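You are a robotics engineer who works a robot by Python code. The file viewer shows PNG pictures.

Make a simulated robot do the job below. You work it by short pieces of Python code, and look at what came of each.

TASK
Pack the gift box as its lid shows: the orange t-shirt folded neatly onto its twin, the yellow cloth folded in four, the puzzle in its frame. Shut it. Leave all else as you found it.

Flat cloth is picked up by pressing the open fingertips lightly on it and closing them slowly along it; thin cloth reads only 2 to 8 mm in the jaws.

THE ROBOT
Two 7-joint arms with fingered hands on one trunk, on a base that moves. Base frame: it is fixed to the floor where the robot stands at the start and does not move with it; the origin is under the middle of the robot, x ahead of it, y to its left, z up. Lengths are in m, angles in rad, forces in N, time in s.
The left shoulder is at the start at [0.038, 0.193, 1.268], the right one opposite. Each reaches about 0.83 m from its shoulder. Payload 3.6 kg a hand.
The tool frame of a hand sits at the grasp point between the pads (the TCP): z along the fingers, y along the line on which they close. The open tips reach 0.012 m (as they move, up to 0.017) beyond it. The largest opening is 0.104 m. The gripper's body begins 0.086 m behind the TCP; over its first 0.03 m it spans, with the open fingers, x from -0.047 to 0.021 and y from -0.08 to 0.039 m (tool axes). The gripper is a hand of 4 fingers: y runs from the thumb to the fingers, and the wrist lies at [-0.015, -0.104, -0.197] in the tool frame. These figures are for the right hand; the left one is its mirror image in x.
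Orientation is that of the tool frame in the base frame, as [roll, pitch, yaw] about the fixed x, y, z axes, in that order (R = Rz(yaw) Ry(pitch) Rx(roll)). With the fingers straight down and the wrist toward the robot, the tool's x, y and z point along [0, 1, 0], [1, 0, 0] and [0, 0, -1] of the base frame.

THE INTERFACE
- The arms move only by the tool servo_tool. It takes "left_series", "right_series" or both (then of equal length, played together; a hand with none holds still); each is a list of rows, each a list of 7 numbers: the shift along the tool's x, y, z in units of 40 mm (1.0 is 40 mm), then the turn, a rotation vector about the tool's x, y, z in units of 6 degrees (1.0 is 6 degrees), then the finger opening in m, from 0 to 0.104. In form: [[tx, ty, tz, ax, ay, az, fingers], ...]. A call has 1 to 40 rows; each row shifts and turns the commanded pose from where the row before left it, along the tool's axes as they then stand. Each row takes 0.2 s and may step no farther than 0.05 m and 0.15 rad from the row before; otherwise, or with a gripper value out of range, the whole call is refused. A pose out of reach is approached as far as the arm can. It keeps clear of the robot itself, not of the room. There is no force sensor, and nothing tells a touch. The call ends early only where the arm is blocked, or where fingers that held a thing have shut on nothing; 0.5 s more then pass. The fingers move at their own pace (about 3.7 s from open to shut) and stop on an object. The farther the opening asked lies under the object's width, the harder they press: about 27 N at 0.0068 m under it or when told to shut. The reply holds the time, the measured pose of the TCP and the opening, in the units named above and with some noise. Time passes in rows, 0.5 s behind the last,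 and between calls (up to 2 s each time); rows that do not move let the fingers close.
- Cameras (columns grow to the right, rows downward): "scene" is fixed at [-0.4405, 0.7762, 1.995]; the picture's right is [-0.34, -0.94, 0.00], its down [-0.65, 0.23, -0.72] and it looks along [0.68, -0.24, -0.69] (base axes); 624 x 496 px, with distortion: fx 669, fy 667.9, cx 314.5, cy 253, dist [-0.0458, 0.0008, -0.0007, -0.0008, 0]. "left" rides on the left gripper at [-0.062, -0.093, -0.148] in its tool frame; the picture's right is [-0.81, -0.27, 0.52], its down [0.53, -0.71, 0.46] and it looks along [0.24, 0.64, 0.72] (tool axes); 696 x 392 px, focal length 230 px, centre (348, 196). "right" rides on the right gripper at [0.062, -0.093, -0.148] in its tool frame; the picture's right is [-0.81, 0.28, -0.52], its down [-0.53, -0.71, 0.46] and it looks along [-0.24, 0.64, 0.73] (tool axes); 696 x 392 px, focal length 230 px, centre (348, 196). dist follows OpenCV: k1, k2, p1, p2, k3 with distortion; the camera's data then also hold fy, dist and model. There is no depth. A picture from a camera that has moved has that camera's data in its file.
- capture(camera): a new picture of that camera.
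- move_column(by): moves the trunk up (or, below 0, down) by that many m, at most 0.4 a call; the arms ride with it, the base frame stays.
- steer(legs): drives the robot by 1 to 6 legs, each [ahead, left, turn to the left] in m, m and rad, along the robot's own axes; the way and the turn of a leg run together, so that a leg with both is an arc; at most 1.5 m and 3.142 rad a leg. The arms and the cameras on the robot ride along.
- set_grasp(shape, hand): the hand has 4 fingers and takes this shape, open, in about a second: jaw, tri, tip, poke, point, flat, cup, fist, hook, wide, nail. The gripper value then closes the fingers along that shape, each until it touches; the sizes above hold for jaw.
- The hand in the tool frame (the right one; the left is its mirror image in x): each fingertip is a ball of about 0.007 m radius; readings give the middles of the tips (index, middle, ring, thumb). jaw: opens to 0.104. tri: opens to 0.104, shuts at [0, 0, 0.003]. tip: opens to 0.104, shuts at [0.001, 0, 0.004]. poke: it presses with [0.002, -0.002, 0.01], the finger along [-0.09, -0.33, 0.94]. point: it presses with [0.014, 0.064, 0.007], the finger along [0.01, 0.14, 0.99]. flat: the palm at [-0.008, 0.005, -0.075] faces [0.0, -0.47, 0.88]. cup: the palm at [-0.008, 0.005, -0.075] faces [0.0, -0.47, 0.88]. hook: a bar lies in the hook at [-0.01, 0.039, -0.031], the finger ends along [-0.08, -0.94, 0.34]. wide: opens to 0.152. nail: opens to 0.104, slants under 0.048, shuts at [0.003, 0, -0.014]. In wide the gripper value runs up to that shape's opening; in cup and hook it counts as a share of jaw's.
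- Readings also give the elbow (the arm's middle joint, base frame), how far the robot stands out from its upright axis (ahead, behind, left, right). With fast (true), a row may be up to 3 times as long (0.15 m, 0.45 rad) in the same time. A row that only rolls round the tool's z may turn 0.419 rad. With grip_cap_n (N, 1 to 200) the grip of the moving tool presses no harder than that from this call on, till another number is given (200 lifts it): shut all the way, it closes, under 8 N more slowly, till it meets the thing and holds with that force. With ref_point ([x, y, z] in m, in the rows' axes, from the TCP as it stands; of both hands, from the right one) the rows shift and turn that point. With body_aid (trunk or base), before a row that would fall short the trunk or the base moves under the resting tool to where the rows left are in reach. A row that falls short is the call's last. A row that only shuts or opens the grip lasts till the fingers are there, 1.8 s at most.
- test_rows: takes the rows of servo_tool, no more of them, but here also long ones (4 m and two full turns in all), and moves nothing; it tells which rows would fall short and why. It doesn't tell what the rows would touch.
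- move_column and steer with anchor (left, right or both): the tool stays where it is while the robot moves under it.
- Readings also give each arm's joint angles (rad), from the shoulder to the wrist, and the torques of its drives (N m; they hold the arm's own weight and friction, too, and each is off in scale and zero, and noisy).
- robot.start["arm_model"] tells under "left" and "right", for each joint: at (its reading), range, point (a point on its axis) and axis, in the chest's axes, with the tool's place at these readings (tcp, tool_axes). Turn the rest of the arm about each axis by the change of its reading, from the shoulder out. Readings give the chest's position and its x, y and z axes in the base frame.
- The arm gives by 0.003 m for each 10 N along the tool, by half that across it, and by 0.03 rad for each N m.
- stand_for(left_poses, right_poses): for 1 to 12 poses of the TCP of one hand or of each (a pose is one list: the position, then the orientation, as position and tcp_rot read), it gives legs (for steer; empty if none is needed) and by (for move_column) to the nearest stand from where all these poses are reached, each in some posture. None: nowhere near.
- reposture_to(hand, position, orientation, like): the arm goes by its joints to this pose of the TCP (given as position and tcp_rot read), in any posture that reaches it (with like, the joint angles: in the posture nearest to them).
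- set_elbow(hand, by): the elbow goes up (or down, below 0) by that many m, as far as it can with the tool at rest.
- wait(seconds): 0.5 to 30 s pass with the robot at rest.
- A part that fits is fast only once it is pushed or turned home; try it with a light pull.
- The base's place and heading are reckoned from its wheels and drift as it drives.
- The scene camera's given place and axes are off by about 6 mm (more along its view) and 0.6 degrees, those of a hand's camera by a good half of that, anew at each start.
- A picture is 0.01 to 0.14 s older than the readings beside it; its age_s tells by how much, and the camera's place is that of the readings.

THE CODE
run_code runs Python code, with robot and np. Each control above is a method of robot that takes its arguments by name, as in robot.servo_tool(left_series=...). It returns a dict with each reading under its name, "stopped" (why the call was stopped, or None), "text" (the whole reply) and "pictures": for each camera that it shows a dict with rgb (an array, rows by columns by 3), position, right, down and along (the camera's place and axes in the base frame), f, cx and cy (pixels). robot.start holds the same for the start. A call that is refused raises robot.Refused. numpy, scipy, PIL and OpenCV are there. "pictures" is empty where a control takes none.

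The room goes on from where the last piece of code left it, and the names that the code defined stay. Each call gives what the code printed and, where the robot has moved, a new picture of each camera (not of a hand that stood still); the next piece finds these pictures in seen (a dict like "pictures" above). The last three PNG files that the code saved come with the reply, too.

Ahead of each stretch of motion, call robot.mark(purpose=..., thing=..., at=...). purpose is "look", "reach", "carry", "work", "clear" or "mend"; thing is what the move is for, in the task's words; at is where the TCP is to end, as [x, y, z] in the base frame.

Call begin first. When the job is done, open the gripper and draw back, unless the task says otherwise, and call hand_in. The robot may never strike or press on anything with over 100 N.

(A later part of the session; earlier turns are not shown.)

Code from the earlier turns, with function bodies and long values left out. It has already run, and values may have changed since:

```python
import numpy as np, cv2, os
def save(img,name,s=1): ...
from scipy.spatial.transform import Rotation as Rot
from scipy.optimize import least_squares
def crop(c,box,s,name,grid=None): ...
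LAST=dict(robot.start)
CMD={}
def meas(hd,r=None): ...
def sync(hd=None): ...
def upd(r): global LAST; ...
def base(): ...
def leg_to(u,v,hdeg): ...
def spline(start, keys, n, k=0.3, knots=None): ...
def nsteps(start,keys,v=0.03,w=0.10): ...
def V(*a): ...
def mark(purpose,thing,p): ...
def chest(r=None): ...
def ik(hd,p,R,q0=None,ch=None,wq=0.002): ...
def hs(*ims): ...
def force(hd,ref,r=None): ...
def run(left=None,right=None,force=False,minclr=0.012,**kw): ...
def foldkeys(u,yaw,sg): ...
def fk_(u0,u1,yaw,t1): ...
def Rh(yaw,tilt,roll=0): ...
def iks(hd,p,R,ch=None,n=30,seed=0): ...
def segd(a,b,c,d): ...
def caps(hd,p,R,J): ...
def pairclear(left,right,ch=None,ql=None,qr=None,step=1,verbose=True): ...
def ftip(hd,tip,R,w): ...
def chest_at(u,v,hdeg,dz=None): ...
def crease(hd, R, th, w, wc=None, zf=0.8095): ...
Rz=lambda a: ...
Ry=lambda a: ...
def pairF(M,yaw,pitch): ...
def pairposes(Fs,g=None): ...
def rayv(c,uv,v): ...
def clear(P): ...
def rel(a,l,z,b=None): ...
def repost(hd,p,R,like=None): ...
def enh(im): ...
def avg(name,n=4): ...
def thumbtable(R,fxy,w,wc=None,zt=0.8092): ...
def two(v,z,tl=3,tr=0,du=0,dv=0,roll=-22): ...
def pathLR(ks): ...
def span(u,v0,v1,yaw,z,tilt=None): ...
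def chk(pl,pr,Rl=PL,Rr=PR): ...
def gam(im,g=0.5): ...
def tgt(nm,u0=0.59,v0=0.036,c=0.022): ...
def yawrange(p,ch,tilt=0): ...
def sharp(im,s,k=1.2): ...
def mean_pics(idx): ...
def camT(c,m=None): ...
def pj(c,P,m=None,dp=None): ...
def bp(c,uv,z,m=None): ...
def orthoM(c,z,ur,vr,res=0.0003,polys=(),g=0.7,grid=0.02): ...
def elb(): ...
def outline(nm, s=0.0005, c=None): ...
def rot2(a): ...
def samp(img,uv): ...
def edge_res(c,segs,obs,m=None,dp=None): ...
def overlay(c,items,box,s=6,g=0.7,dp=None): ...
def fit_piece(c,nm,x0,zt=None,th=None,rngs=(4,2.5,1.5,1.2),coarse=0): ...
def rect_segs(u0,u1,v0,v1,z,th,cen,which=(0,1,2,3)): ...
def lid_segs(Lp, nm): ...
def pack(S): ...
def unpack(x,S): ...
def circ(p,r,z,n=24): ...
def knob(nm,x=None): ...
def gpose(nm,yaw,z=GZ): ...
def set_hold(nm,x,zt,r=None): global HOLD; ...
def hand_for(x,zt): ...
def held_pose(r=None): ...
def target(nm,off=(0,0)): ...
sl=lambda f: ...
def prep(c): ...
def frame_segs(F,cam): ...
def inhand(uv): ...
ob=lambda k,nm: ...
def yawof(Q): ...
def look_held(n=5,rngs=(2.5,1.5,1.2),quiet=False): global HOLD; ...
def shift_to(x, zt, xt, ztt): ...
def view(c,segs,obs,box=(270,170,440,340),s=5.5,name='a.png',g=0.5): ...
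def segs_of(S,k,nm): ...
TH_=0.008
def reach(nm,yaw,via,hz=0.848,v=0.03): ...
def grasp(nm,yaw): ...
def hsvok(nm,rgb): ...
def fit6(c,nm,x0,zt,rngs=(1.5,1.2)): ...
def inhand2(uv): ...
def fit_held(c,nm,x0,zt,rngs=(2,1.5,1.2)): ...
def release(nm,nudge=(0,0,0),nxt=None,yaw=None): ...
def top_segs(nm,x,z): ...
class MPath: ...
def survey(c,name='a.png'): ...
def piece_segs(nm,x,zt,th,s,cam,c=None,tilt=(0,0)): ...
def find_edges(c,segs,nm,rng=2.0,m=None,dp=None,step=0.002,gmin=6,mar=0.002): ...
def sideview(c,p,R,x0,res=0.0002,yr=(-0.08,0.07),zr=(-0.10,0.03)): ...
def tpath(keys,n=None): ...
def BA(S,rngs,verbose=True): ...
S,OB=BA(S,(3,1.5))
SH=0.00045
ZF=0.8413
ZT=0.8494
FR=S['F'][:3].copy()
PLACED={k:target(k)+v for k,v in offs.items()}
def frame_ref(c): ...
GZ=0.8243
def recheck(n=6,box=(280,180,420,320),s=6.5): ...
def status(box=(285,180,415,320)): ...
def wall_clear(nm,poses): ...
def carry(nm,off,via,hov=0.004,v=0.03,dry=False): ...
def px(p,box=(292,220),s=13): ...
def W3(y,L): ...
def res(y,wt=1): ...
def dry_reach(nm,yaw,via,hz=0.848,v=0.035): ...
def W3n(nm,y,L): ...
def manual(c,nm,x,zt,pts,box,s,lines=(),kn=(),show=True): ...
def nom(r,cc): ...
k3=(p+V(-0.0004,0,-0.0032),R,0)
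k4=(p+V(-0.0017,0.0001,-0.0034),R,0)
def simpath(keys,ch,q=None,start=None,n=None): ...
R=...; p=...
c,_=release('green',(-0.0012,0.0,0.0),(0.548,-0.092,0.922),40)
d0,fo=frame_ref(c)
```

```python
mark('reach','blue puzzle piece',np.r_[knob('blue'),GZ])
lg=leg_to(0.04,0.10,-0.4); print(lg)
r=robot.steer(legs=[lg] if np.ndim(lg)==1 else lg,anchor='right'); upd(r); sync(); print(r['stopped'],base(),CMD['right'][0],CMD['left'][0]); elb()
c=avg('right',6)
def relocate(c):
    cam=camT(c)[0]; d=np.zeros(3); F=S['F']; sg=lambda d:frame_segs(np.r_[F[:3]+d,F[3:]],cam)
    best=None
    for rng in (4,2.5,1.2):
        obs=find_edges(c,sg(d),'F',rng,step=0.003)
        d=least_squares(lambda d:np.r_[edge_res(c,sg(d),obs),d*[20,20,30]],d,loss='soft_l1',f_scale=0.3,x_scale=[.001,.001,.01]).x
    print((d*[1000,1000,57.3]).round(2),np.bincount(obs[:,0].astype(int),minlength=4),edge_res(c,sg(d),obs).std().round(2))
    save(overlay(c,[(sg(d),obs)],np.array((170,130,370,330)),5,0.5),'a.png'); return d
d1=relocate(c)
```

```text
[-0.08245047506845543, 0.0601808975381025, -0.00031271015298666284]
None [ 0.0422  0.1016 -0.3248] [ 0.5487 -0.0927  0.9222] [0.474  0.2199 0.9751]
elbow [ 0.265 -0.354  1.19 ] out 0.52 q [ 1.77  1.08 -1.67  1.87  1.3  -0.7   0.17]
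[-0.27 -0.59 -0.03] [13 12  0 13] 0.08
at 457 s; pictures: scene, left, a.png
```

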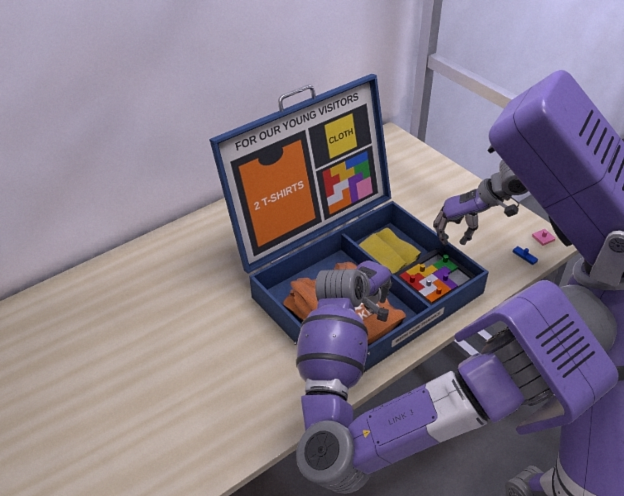

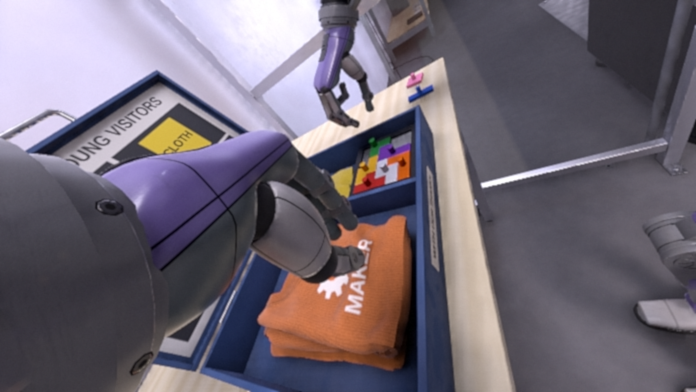

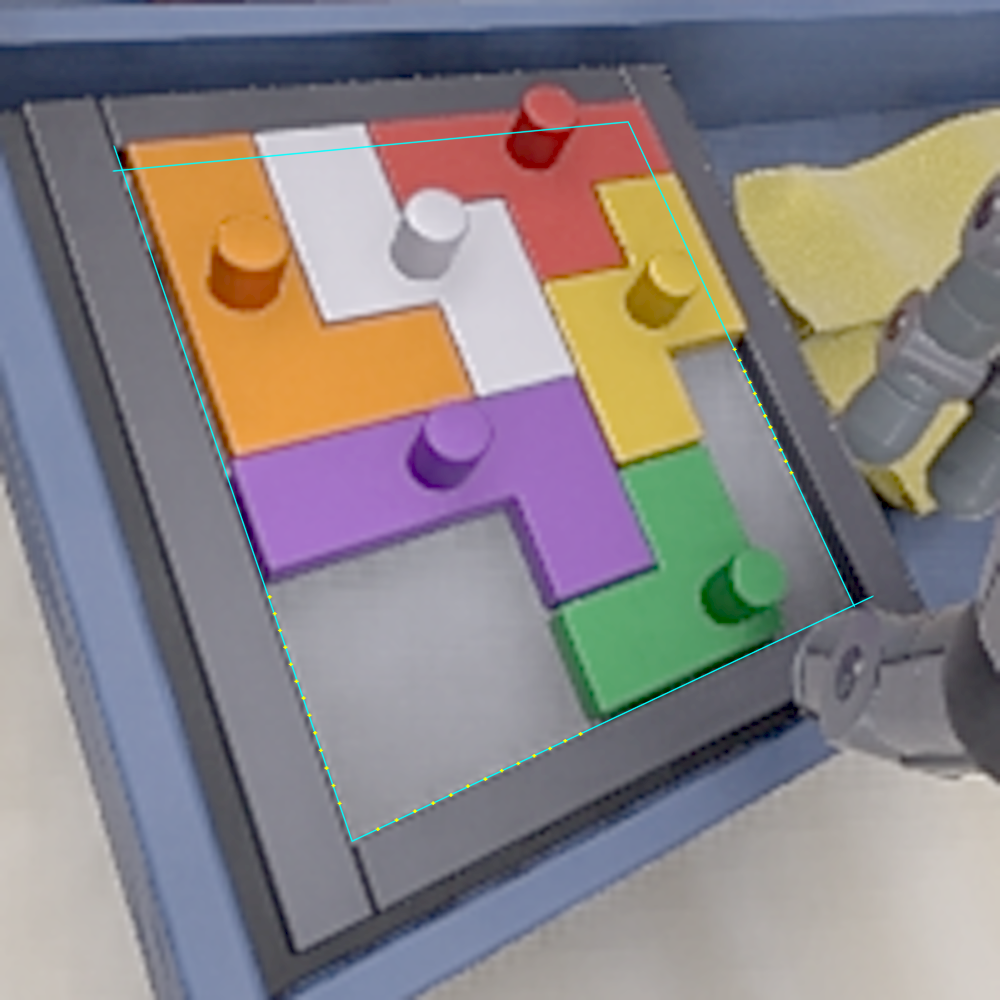

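```python
dd=d1-d0; dd[2]=0; FR=FR+dd; S['F']=np.r_[S['F'][:3]+dd,S['F'][3:]]
for k in PLACED: PLACED[k]=PLACED[k]+dd
P=dry_reach('blue',85,[(0.51,-0.19,0.917),(0.48,-0.275,0.885)])
```

```text
right [ 0.546 -0.099  0.922] q [ 1.77  1.09 -1.67  1.86  1.34 -0.69  0.1 ] e 0.0000 elb [ 0.261 -0.357  1.191] clr 0.110 0
right [ 0.533 -0.131  0.921] q [ 1.74  1.17 -1.64  1.83  1.58 -0.7  -0.28] e 0.0000 elb [ 0.239 -0.369  1.192] clr 0.098 0
right [ 0.515 -0.178  0.918] q [ 1.67  1.25 -1.57  1.73  1.89 -0.8  -0.78] e 0.0000 elb [ 0.215 -0.38   1.191] clr 0.087 0
right [ 0.497 -0.224  0.91 ] q [ 1.62  1.29 -1.52  1.59  2.09 -0.96 -1.19] e 0.0000 elb [ 0.204 -0.384  1.19 ] clr 0.083 0
right [ 0.482 -0.269  0.889] q [ 1.56  1.27 -1.51  1.41  2.2  -1.13 -1.54] e 0.0000 elb [ 0.207 -0.382  1.182] clr 0.085 0
right [ 0.475 -0.294  0.857] q [ 1.5   1.23 -1.51  1.26  2.24 -1.18 -1.73] e 0.0000 elb [ 0.215 -0.377  1.169] clr 0.074 3
right [ 0.473 -0.298  0.848] q [ 1.48  1.21 -1.51  1.22  2.25 -1.18 -1.77] e 0.0000 elb [ 0.217 -0.375  1.165] clr 0.071 3
((np.float64(0.071), 3, array([ 0.473, -0.298,  0.848])), np.float64(0.0))
every row is in reach
at 457 s; pictures: scene
```

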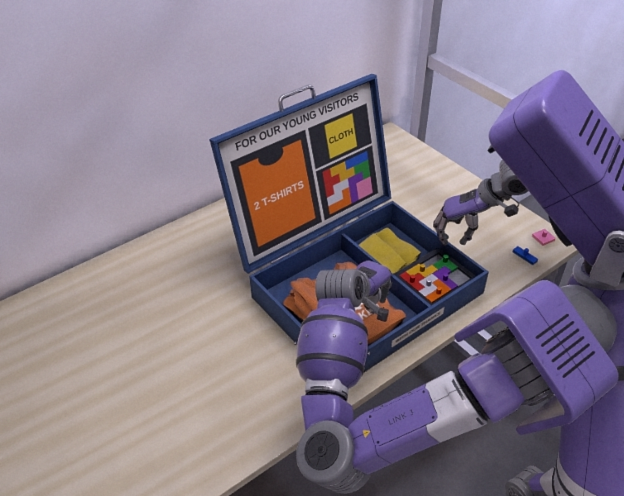

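```python
c=reach('blue',85,[(0.51,-0.19,0.917),(0.48,-0.275,0.885)])
```

```text
arm ((np.float64(0.071), 3, array([ 0.473, -0.298,  0.848])), np.float64(0.0))
elbow [ 0.219 -0.376  1.167] out 0.59 q [ 1.52  1.22 -1.56  1.22  2.28 -1.18 -1.78]
blue [ 0.4733 -0.2992] 92.9 51 0.21
at 460 s; pictures: scene, right, a.png
```

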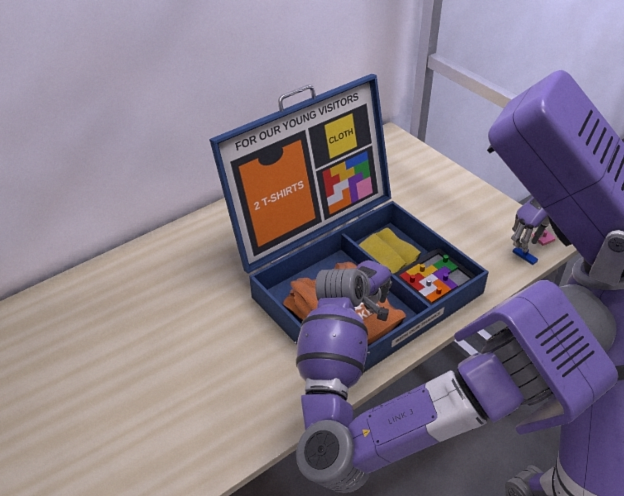

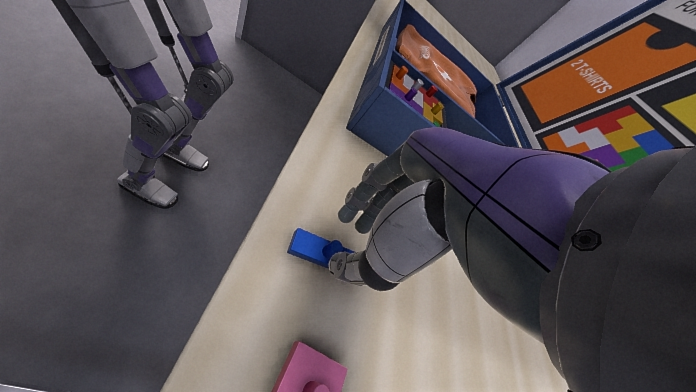

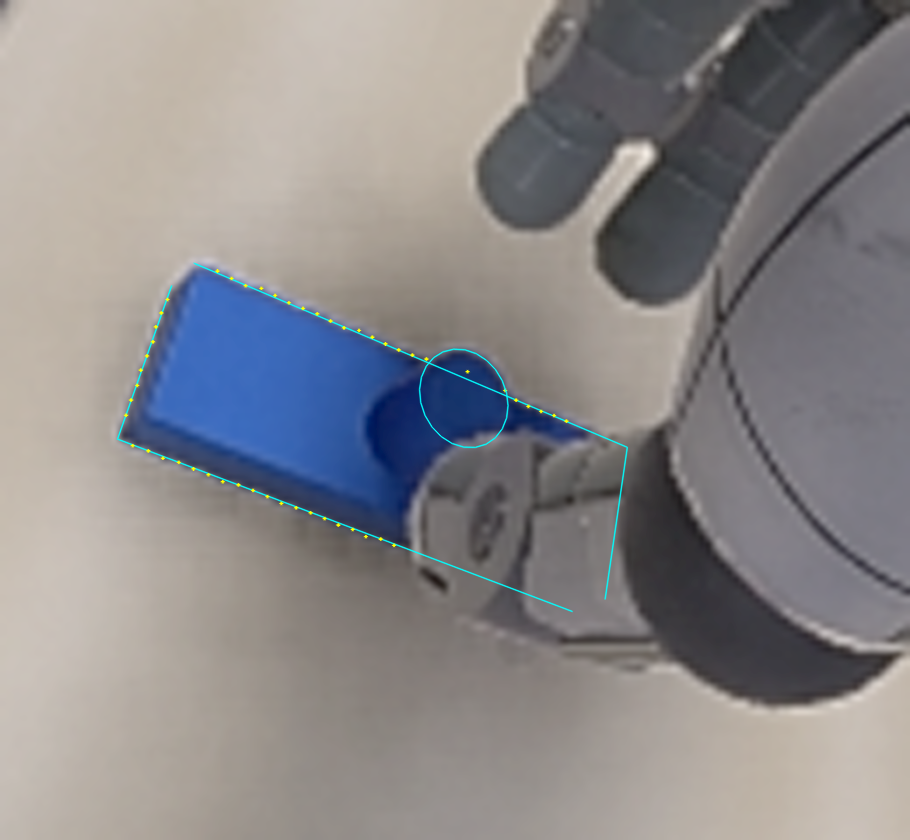

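```python
c,rs,n=grasp('blue',85); print(rs,n); elb()
P=carry('blue',(0.002,0.0005),[(0.487,-0.255,0.895),(0.525,-0.17,0.922),(0.568,-0.08,0.92)],dry=True,hov=0.006)
```

```text
gripped w 0.0041 moved [ 0.6 -1.4 -5.8] 30 0.14 [[0.0094, 0.0055, 0.004], [-0.0087, 0.0092, 0.0032], [-0.0249, -0.0071, -0.0614], [0.0013, -0.0099, 0.0016]]
0.13956798974131404 30
elbow [ 0.225 -0.37   1.156] out 0.58 q [ 1.46  1.18 -1.55  1.16  2.29 -1.15 -1.83]
wall (np.float64(0.011463172615560457), array([ 0.579, -0.066,  0.907])) arm ((np.float64(0.069), 3, array([ 0.473, -0.299,  0.853])), np.float64(0.0)) pair 0.17 end [ 0.5812 -0.0602  0.8774] -2.2 22
every row is in reach
at 463 s; pictures: scene, right, b.png
```

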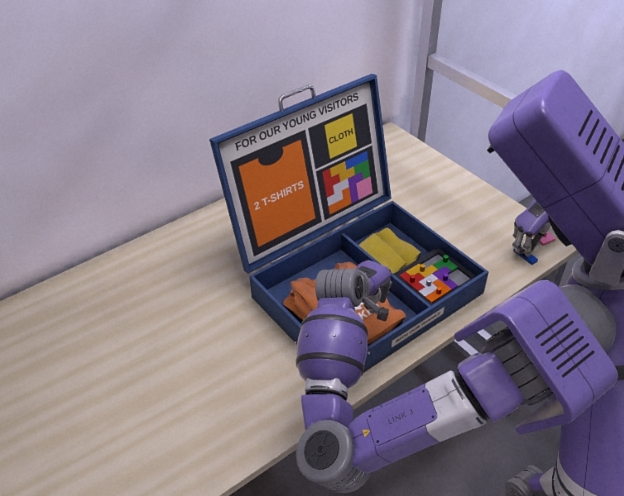

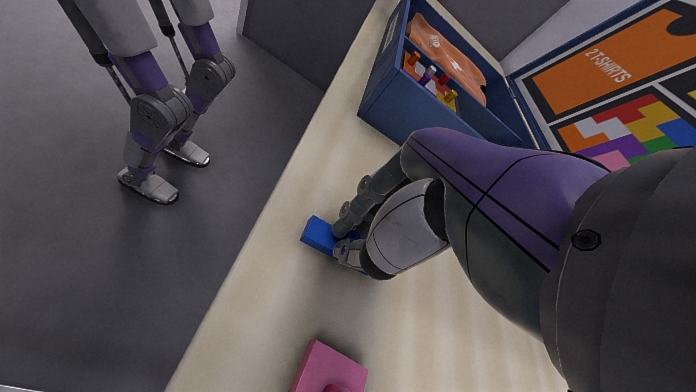

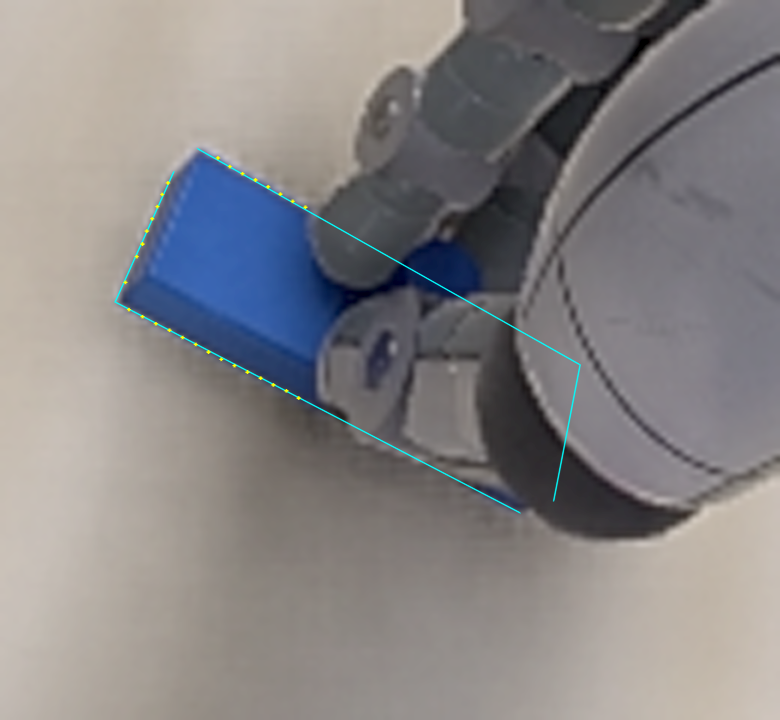

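```python
c,x,zt=carry('blue',(0.002,0.0003),[(0.487,-0.255,0.895),(0.525,-0.17,0.922),(0.570,-0.08,0.92)],hov=0.006)
c=avg('right',10); d,fo=frame_ref(c); box=(290,200,380,290)
it=[(top_segs('blue',x,zt),None),(top_segs('blue',x,zt-TH_),None),(circ(knob('blue',x),0.006,zt+0.016),None),(frame_segs(np.r_[S['F'][:3]+d,S['F'][3:]],camT(c)[0]),fo)]
save(hs(gam(crop(c,box,10,None),0.45),overlay(c,it,np.array(box),10,0.45)),'a.png')
```

```text
wall (np.float64(0.011307436077706321), array([ 0.58 , -0.066,  0.907])) arm ((np.float64(0.069), 3, array([ 0.473, -0.299,  0.853])), np.float64(0.0)) pair 0.17 end [ 0.5812 -0.0604  0.8774] -2.2 22
elbow [ 0.315 -0.303  1.143] out 0.47 q [ 1.61  0.83 -1.6   1.85  0.61 -1.12  1.31]
w 0.003
blue off target mm [ 2.9 -1.5] deg -0.5 bottom over floor 13.7 | vs hold [ 0.2 -0.9] -0.6 n 22 rms 0.44
frame seen off by [-0.   0.7  0. ] [6 0 8 0] 0.61
at 468 s; pictures: scene, right, a.png
```

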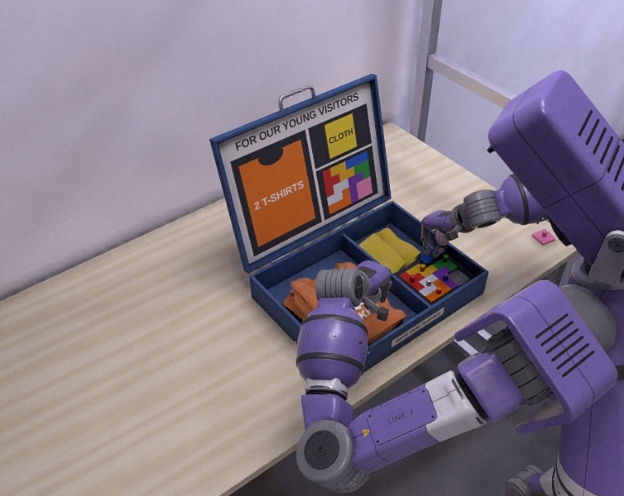

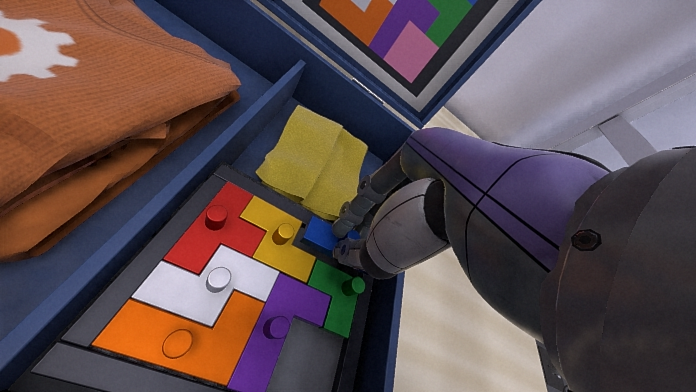

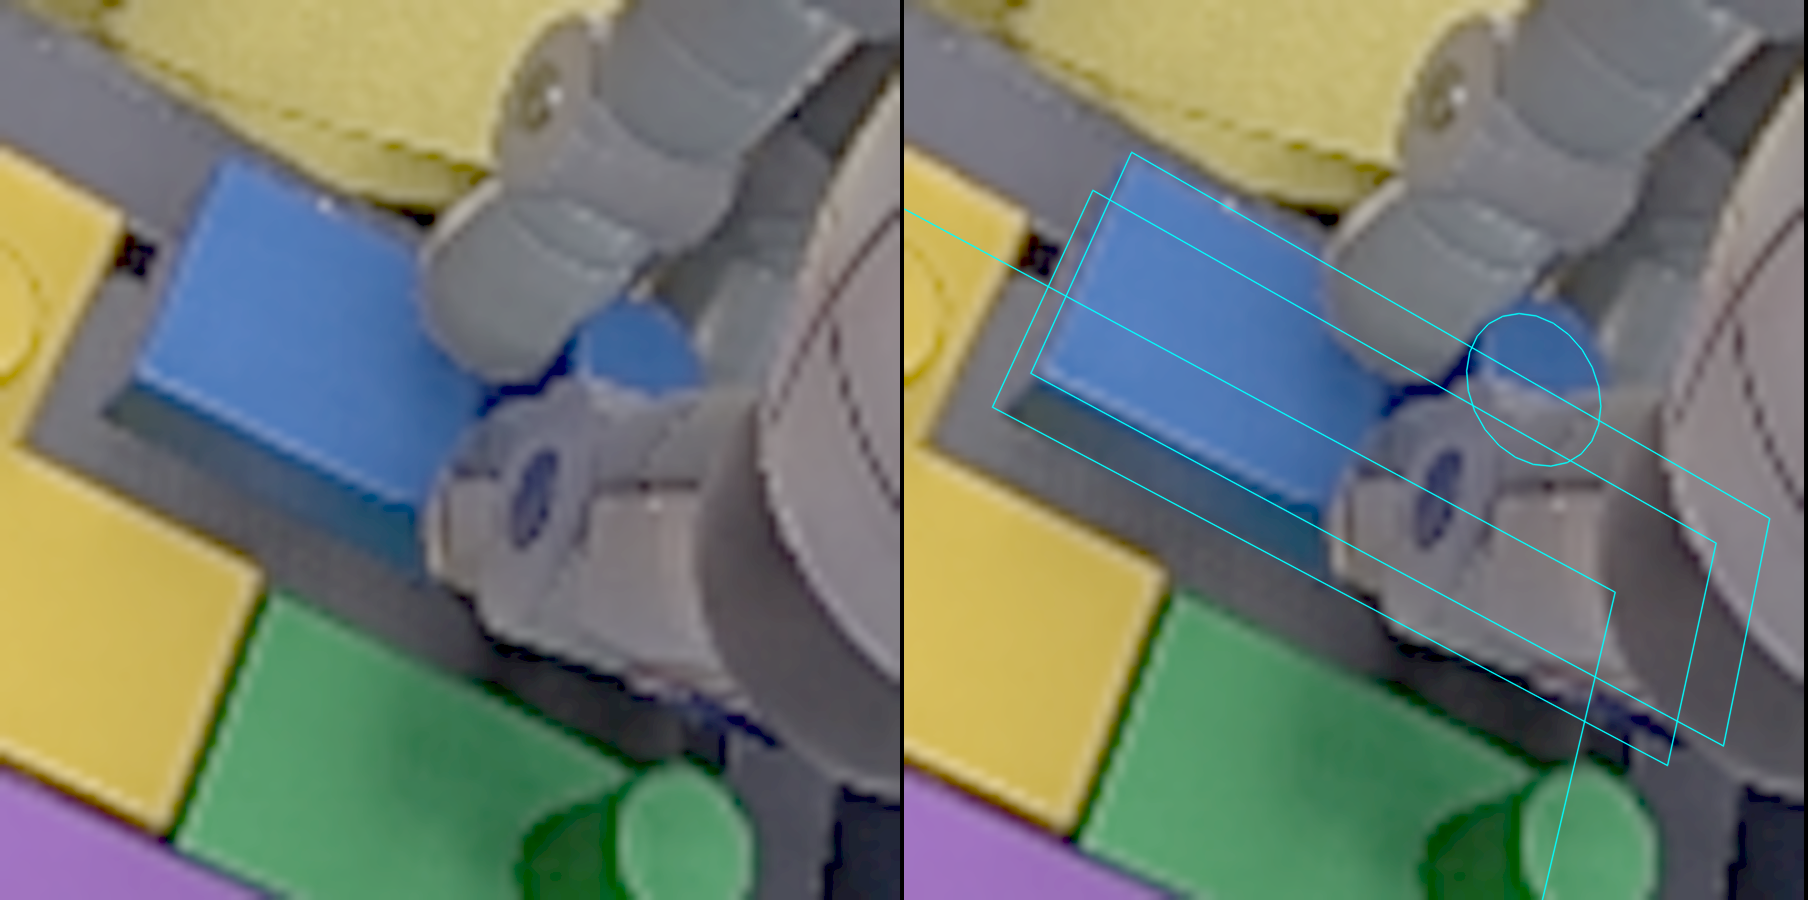

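```python
box=(296,211,372,279)
im=crop(c,box,16,None); save(gam(im,0.5),'a.png')
a=np.asarray(im).astype(float); b=np.clip(128+3*(a[...,2]-(a[...,0]+a[...,1])/2),0,255).astype(np.uint8)
from PIL import Image
save(np.dstack([b]*3) if isinstance(im,np.ndarray) else Image.fromarray(np.dstack([b]*3)),'b.png')
```

```text
at 468 s; pictures: a.png, b.png
```

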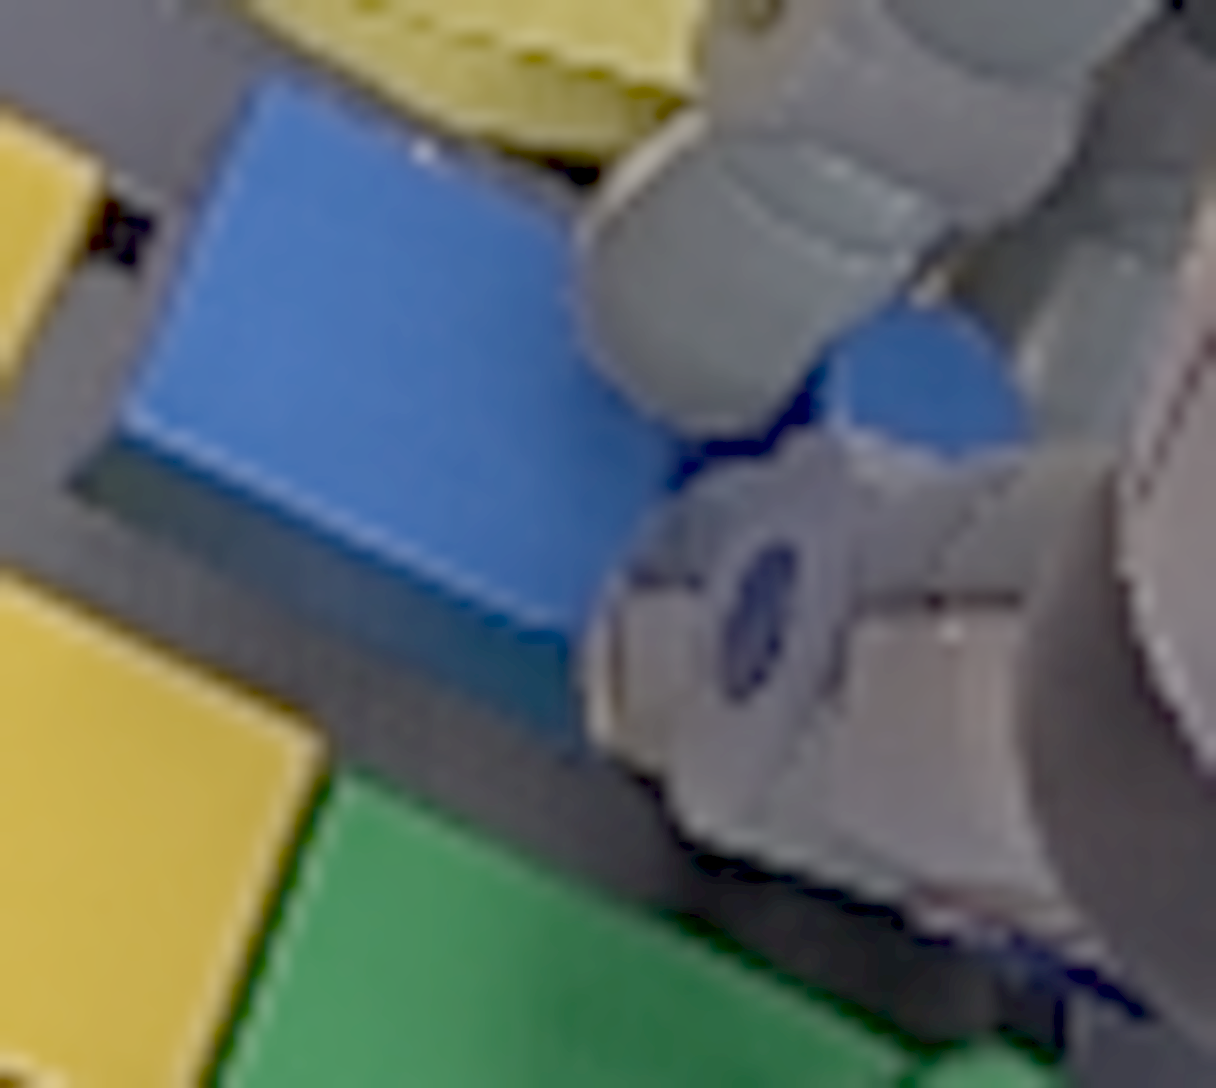

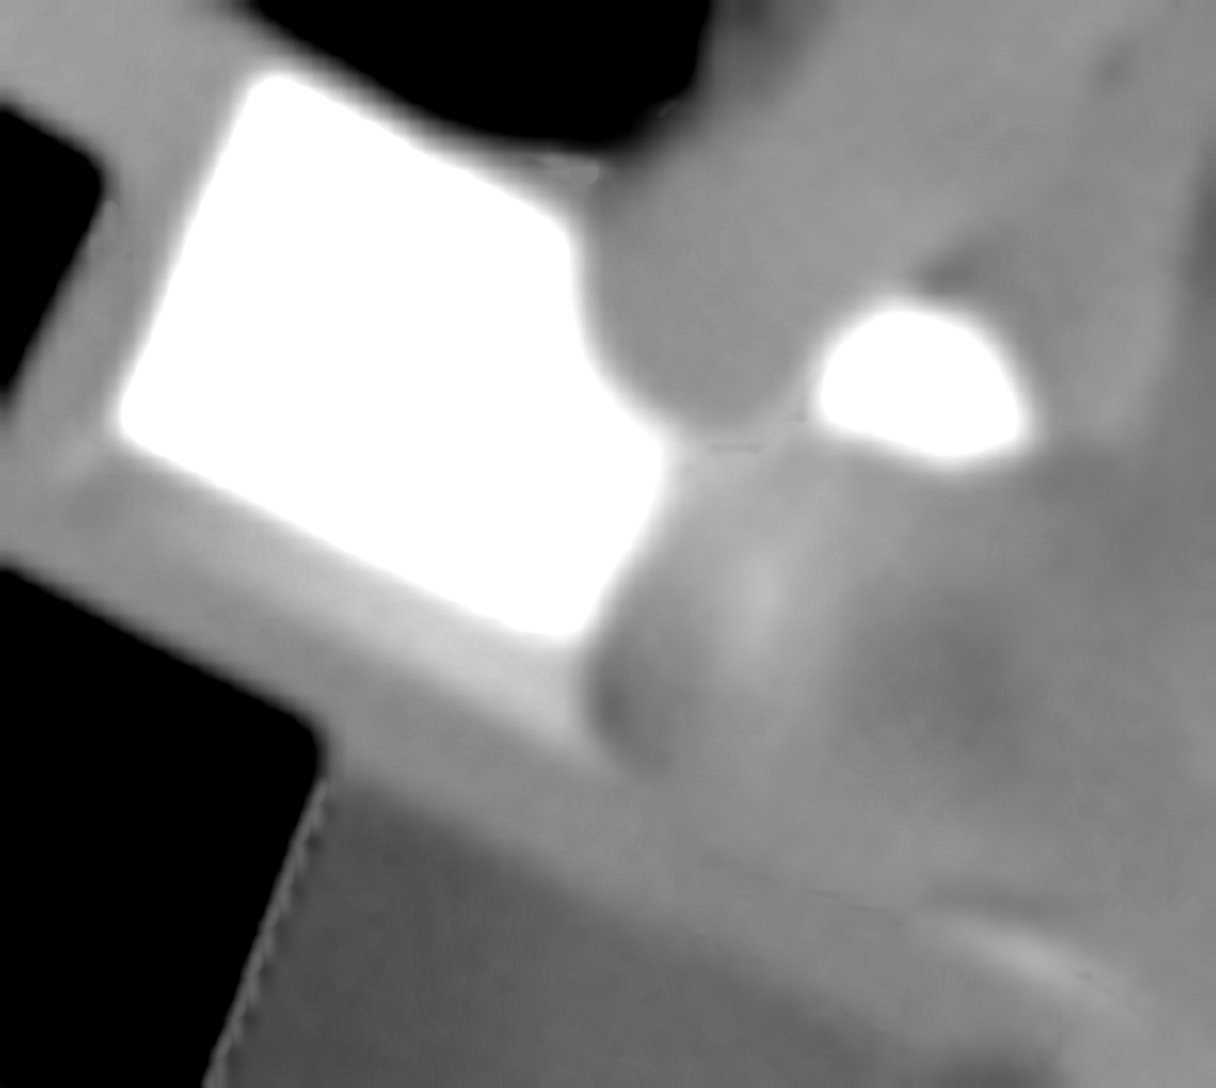

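```python
a_,b_=0.01055,0.03255
pts=[([a_,b_,0],(262,66)),([-a_,b_,0],(116,428)),([-a_,b_,-TH_],(66,486))]
lines=[(([-a_,b_,0],[-a_,-b_,0]),[(250,497),(400,570),(530,634)]),(([-a_,b_,-TH_],[-a_,-b_,-TH_]),[(300,612),(540,738),(1040,988)]),(([a_,b_,0],[a_,-b_,0]),[(420,145),(560,215)]),(([a_,b_,0],[-a_,b_,0]),[(190,242)])]
out=manual(c,'blue',x,zt,pts,box,16,lines,kn=[(826,400),(900,303),(975,325),(1010,372),(1028,425)],show=False)
for nm,p,(r,cc),sg in (('yel(0,2) far-right',(108,172),(0,3),(-1,1)),('yel(1,3) far-right',(328,738),(1,4),(-1,1)),('green far-left',(345,772),(1,4),(-1,-1)),('green far edge',(880,1040),(1,5.9),(-1,0)),('yel(1,3) far edge',(0,568),(1,3.1),(-1,0))):
    q=np.ravel(bp(c,np.array(box[:2])+np.array(p)/16-0.5,ZF+TH_)); print(nm,((q[:2]-nom(r,cc)-np.array(sg)*SH)*1000).round(1))
survey(c,'b.png')
y=out[1]; it=[([(*W3n('blue',y,[A,Bq]),None) for A,Bq in zip(np.c_[outline('blue',SH),np.full(4,z)],np.roll(np.c_[outline('blue',SH),np.full(4,z)],-1,0))],None) for z in (0,-TH_)]
save(overlay(c,it,np.array(box),12,0.5),'a.png')
```

```text
100 [ 3.9 -1.9  1.1] dz 0.0 tilt [0. 0.] 0.48 [ 0.5  0.1  0.3 -0.  -0.5 -0.3  0.2  0.1 -0.   0.6  1.   1.1 -0.2 -0.6  0.4  0.4  0.9  1.1  0.7  0.4]
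1 [ 3.4 -1.5  1. ] dz 1.2 tilt [0.1 2. ] 0.38 [ 0.2  0.1  0.2 -0.2 -0.7 -0.1  0.3  0.2  0.   0.3  0.6  0.6 -0.4 -0.8  0.3  0.   0.4  0.6  0.2  0. ]
0.3 [ 2.5 -1.   0.3] dz 2.8 tilt [-1.2  2.1] 0.34 [ 0.3  0.1 -0.1 -0.3 -0.8 -0.1  0.3  0.1 -0.   0.2  0.5  0.4 -0.4 -0.7  0.1  0.   0.3  0.4  0.1  0.4]
yel(0,2) far-right [1.5 0.2]
yel(1,3) far-right [1.3 0. ]
green far-left [ 0.1 -0.5]
green far edge [0.3 8.1]
yel(1,3) far edge [ 1.5 -0.6]
   red [ 0.2 -0.1  0.3] 88 0.29
   yellow [ 1.2  0.5 -0.2] 88 0.18
   white [0.9 0.1 0.2] 98 0.13
   orange [1.3 0.1 0. ] 91 0.46
   purple [ 0.4  0.8 -0.3] 83 0.38
   green [0.5 0.5 3.1] 49 0.48
at 468 s; pictures: b.png, a.png
```

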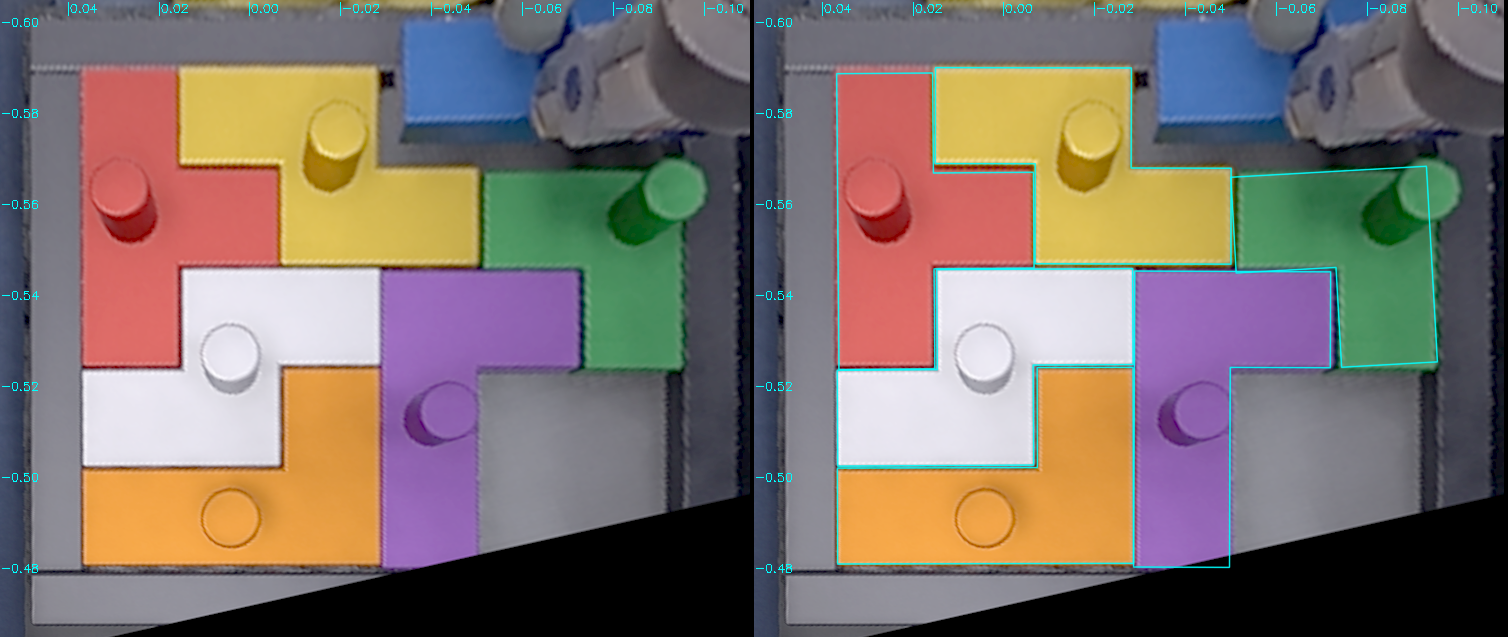

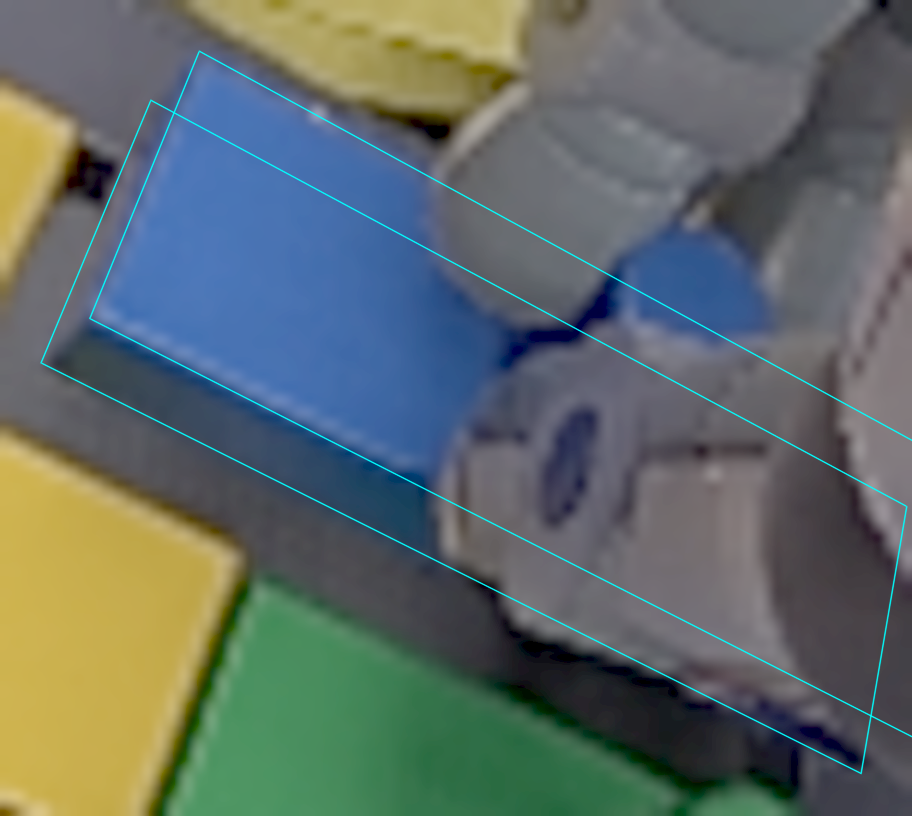

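```python
y=out[1].copy(); y[2]=target('blue')[2]+np.radians(0.8)
Q0=Rot.from_rotvec([y[4],y[5],0]).as_matrix()@Rot.from_euler('z',y[2]).as_matrix(); E0=W3n('blue',y,[-a_,0,-TH_])[0]
pm,Rm=meas('right')[:2]; print('meas-cmd',((pm-CMD['right'][0])*1000).round(1),np.degrees(Rot.from_matrix(Rm@CMD['right'][1].T).as_rotvec()).round(2))
HE=(Rm.T@(E0-pm),Rm.T@Q0)
def Enom(): t=target('blue'); return np.r_[t[:2]+rot2(t[2])@np.array([-a_,0]),ZT]
def Epose(du,dv,dz,tilt):
    Q=Rot.from_euler('z',target('blue')[2]).as_matrix()@Rot.from_euler('y',-tilt,degrees=True).as_matrix(); R=Q@HE[1].T
    return (Enom()+V(du,dv,dz)/1000-R@HE[0],R,0)
def Enow():
    pm,Rm=meas('right')[:2]; E=pm+Rm@HE[0]; e=Rot.from_matrix(Rot.from_euler('z',-target('blue')[2]).as_matrix()@Rm@HE[1]).as_euler('xyz',degrees=True)
    print('E',((E-Enom())*1000).round(1),'rpy',e.round(1),'w',LAST['right_width']); return E,Rm@HE[1]
def Eview(box=(290,200,380,290),s=10):
    E,Q=Enow(); c=avg('right',8); O=outline('blue',SH); it=[]
    for z in (0,TH_):
        W=E+(np.c_[O,np.full(4,z)]+V(a_,0,0))@Q.T; it.append(([(A,Bq,None) for A,Bq in zip(W,np.roll(W,-1,0))],None))
    save(hs(gam(crop(c,box,s,None),0.45),overlay(c,it,np.array(box),s,0.45)),'a.png'); return c
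Enow()
kA=Epose(2.4,-0.1,2.0,12); print(kA[0],tpath([kA,Epose(2.3,-0.1,-2.6,12),Epose(-0.2,-0.1,-2.6,12)]))
mark('carry','blue puzzle piece',Epose(0,0,-7.6,0)[0])
run(right=spline(CMD['right'],[kA],5),minclr=0.0); c=Eview()
```

```text
meas-cmd [ 0.8 -0.9 -0.4] [ 0.16 -0.21  0.09]
E [ 2.8 -1.6  7.2] rpy [0.2 2.  0.8] w 0.003
[ 0.5763 -0.0599  0.8739] every row is in reach
E [ 2.9 -0.8  1.3] rpy [  0.1 -11.8  -0.2] w 0.003
at 469 s; pictures: scene, right, a.png
```

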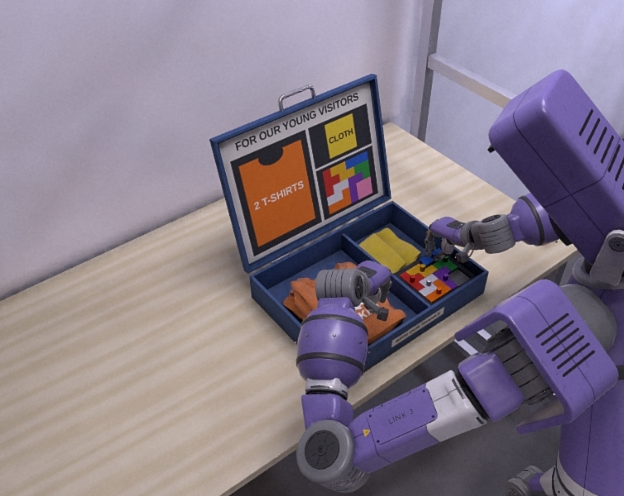

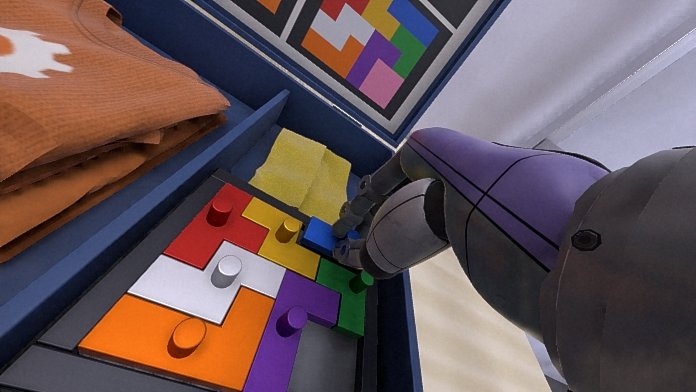

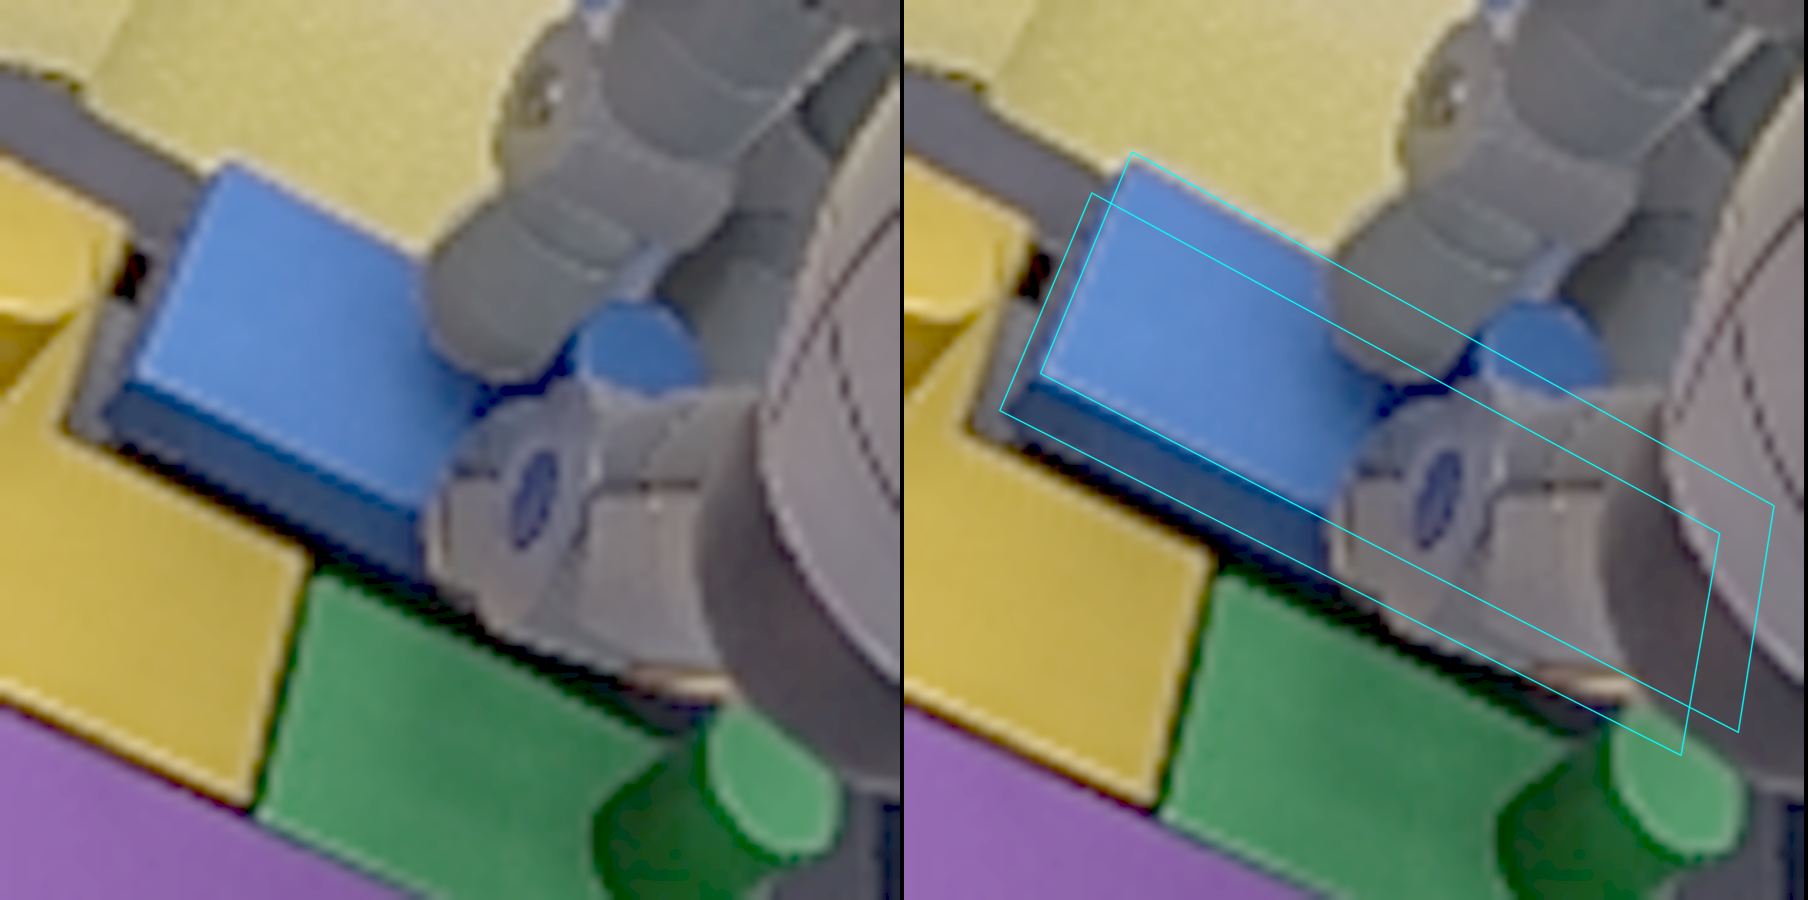

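```python
kB=Epose(1.9,0.5,-2.1,12); kC=Epose(-0.7,0.5,-2.1,12)
run(right=spline(CMD['right'],[kB],2)+[kB]+spline(kB,[kC],2),minclr=0.0); c=Eview()
survey(c,'b.png')
```

```text
E [-0.3 -0.5 -2.1] rpy [  0.1 -11.8  -0.2] w 0.0035
   red [ 0.3 -0.   0.5] 89 0.32
   yellow [ 1.6  0.4 -0. ] 88 0.18
   white [1.  0.1 0.3] 96 0.16
   orange [1.9 0.1 0.3] 69 0.35
   purple [0.4 0.5 0.5] 80 0.36
   green [-0.4  0.9  0.4] 40 0.41
at 471 s; pictures: scene, right, a.png, b.png
```

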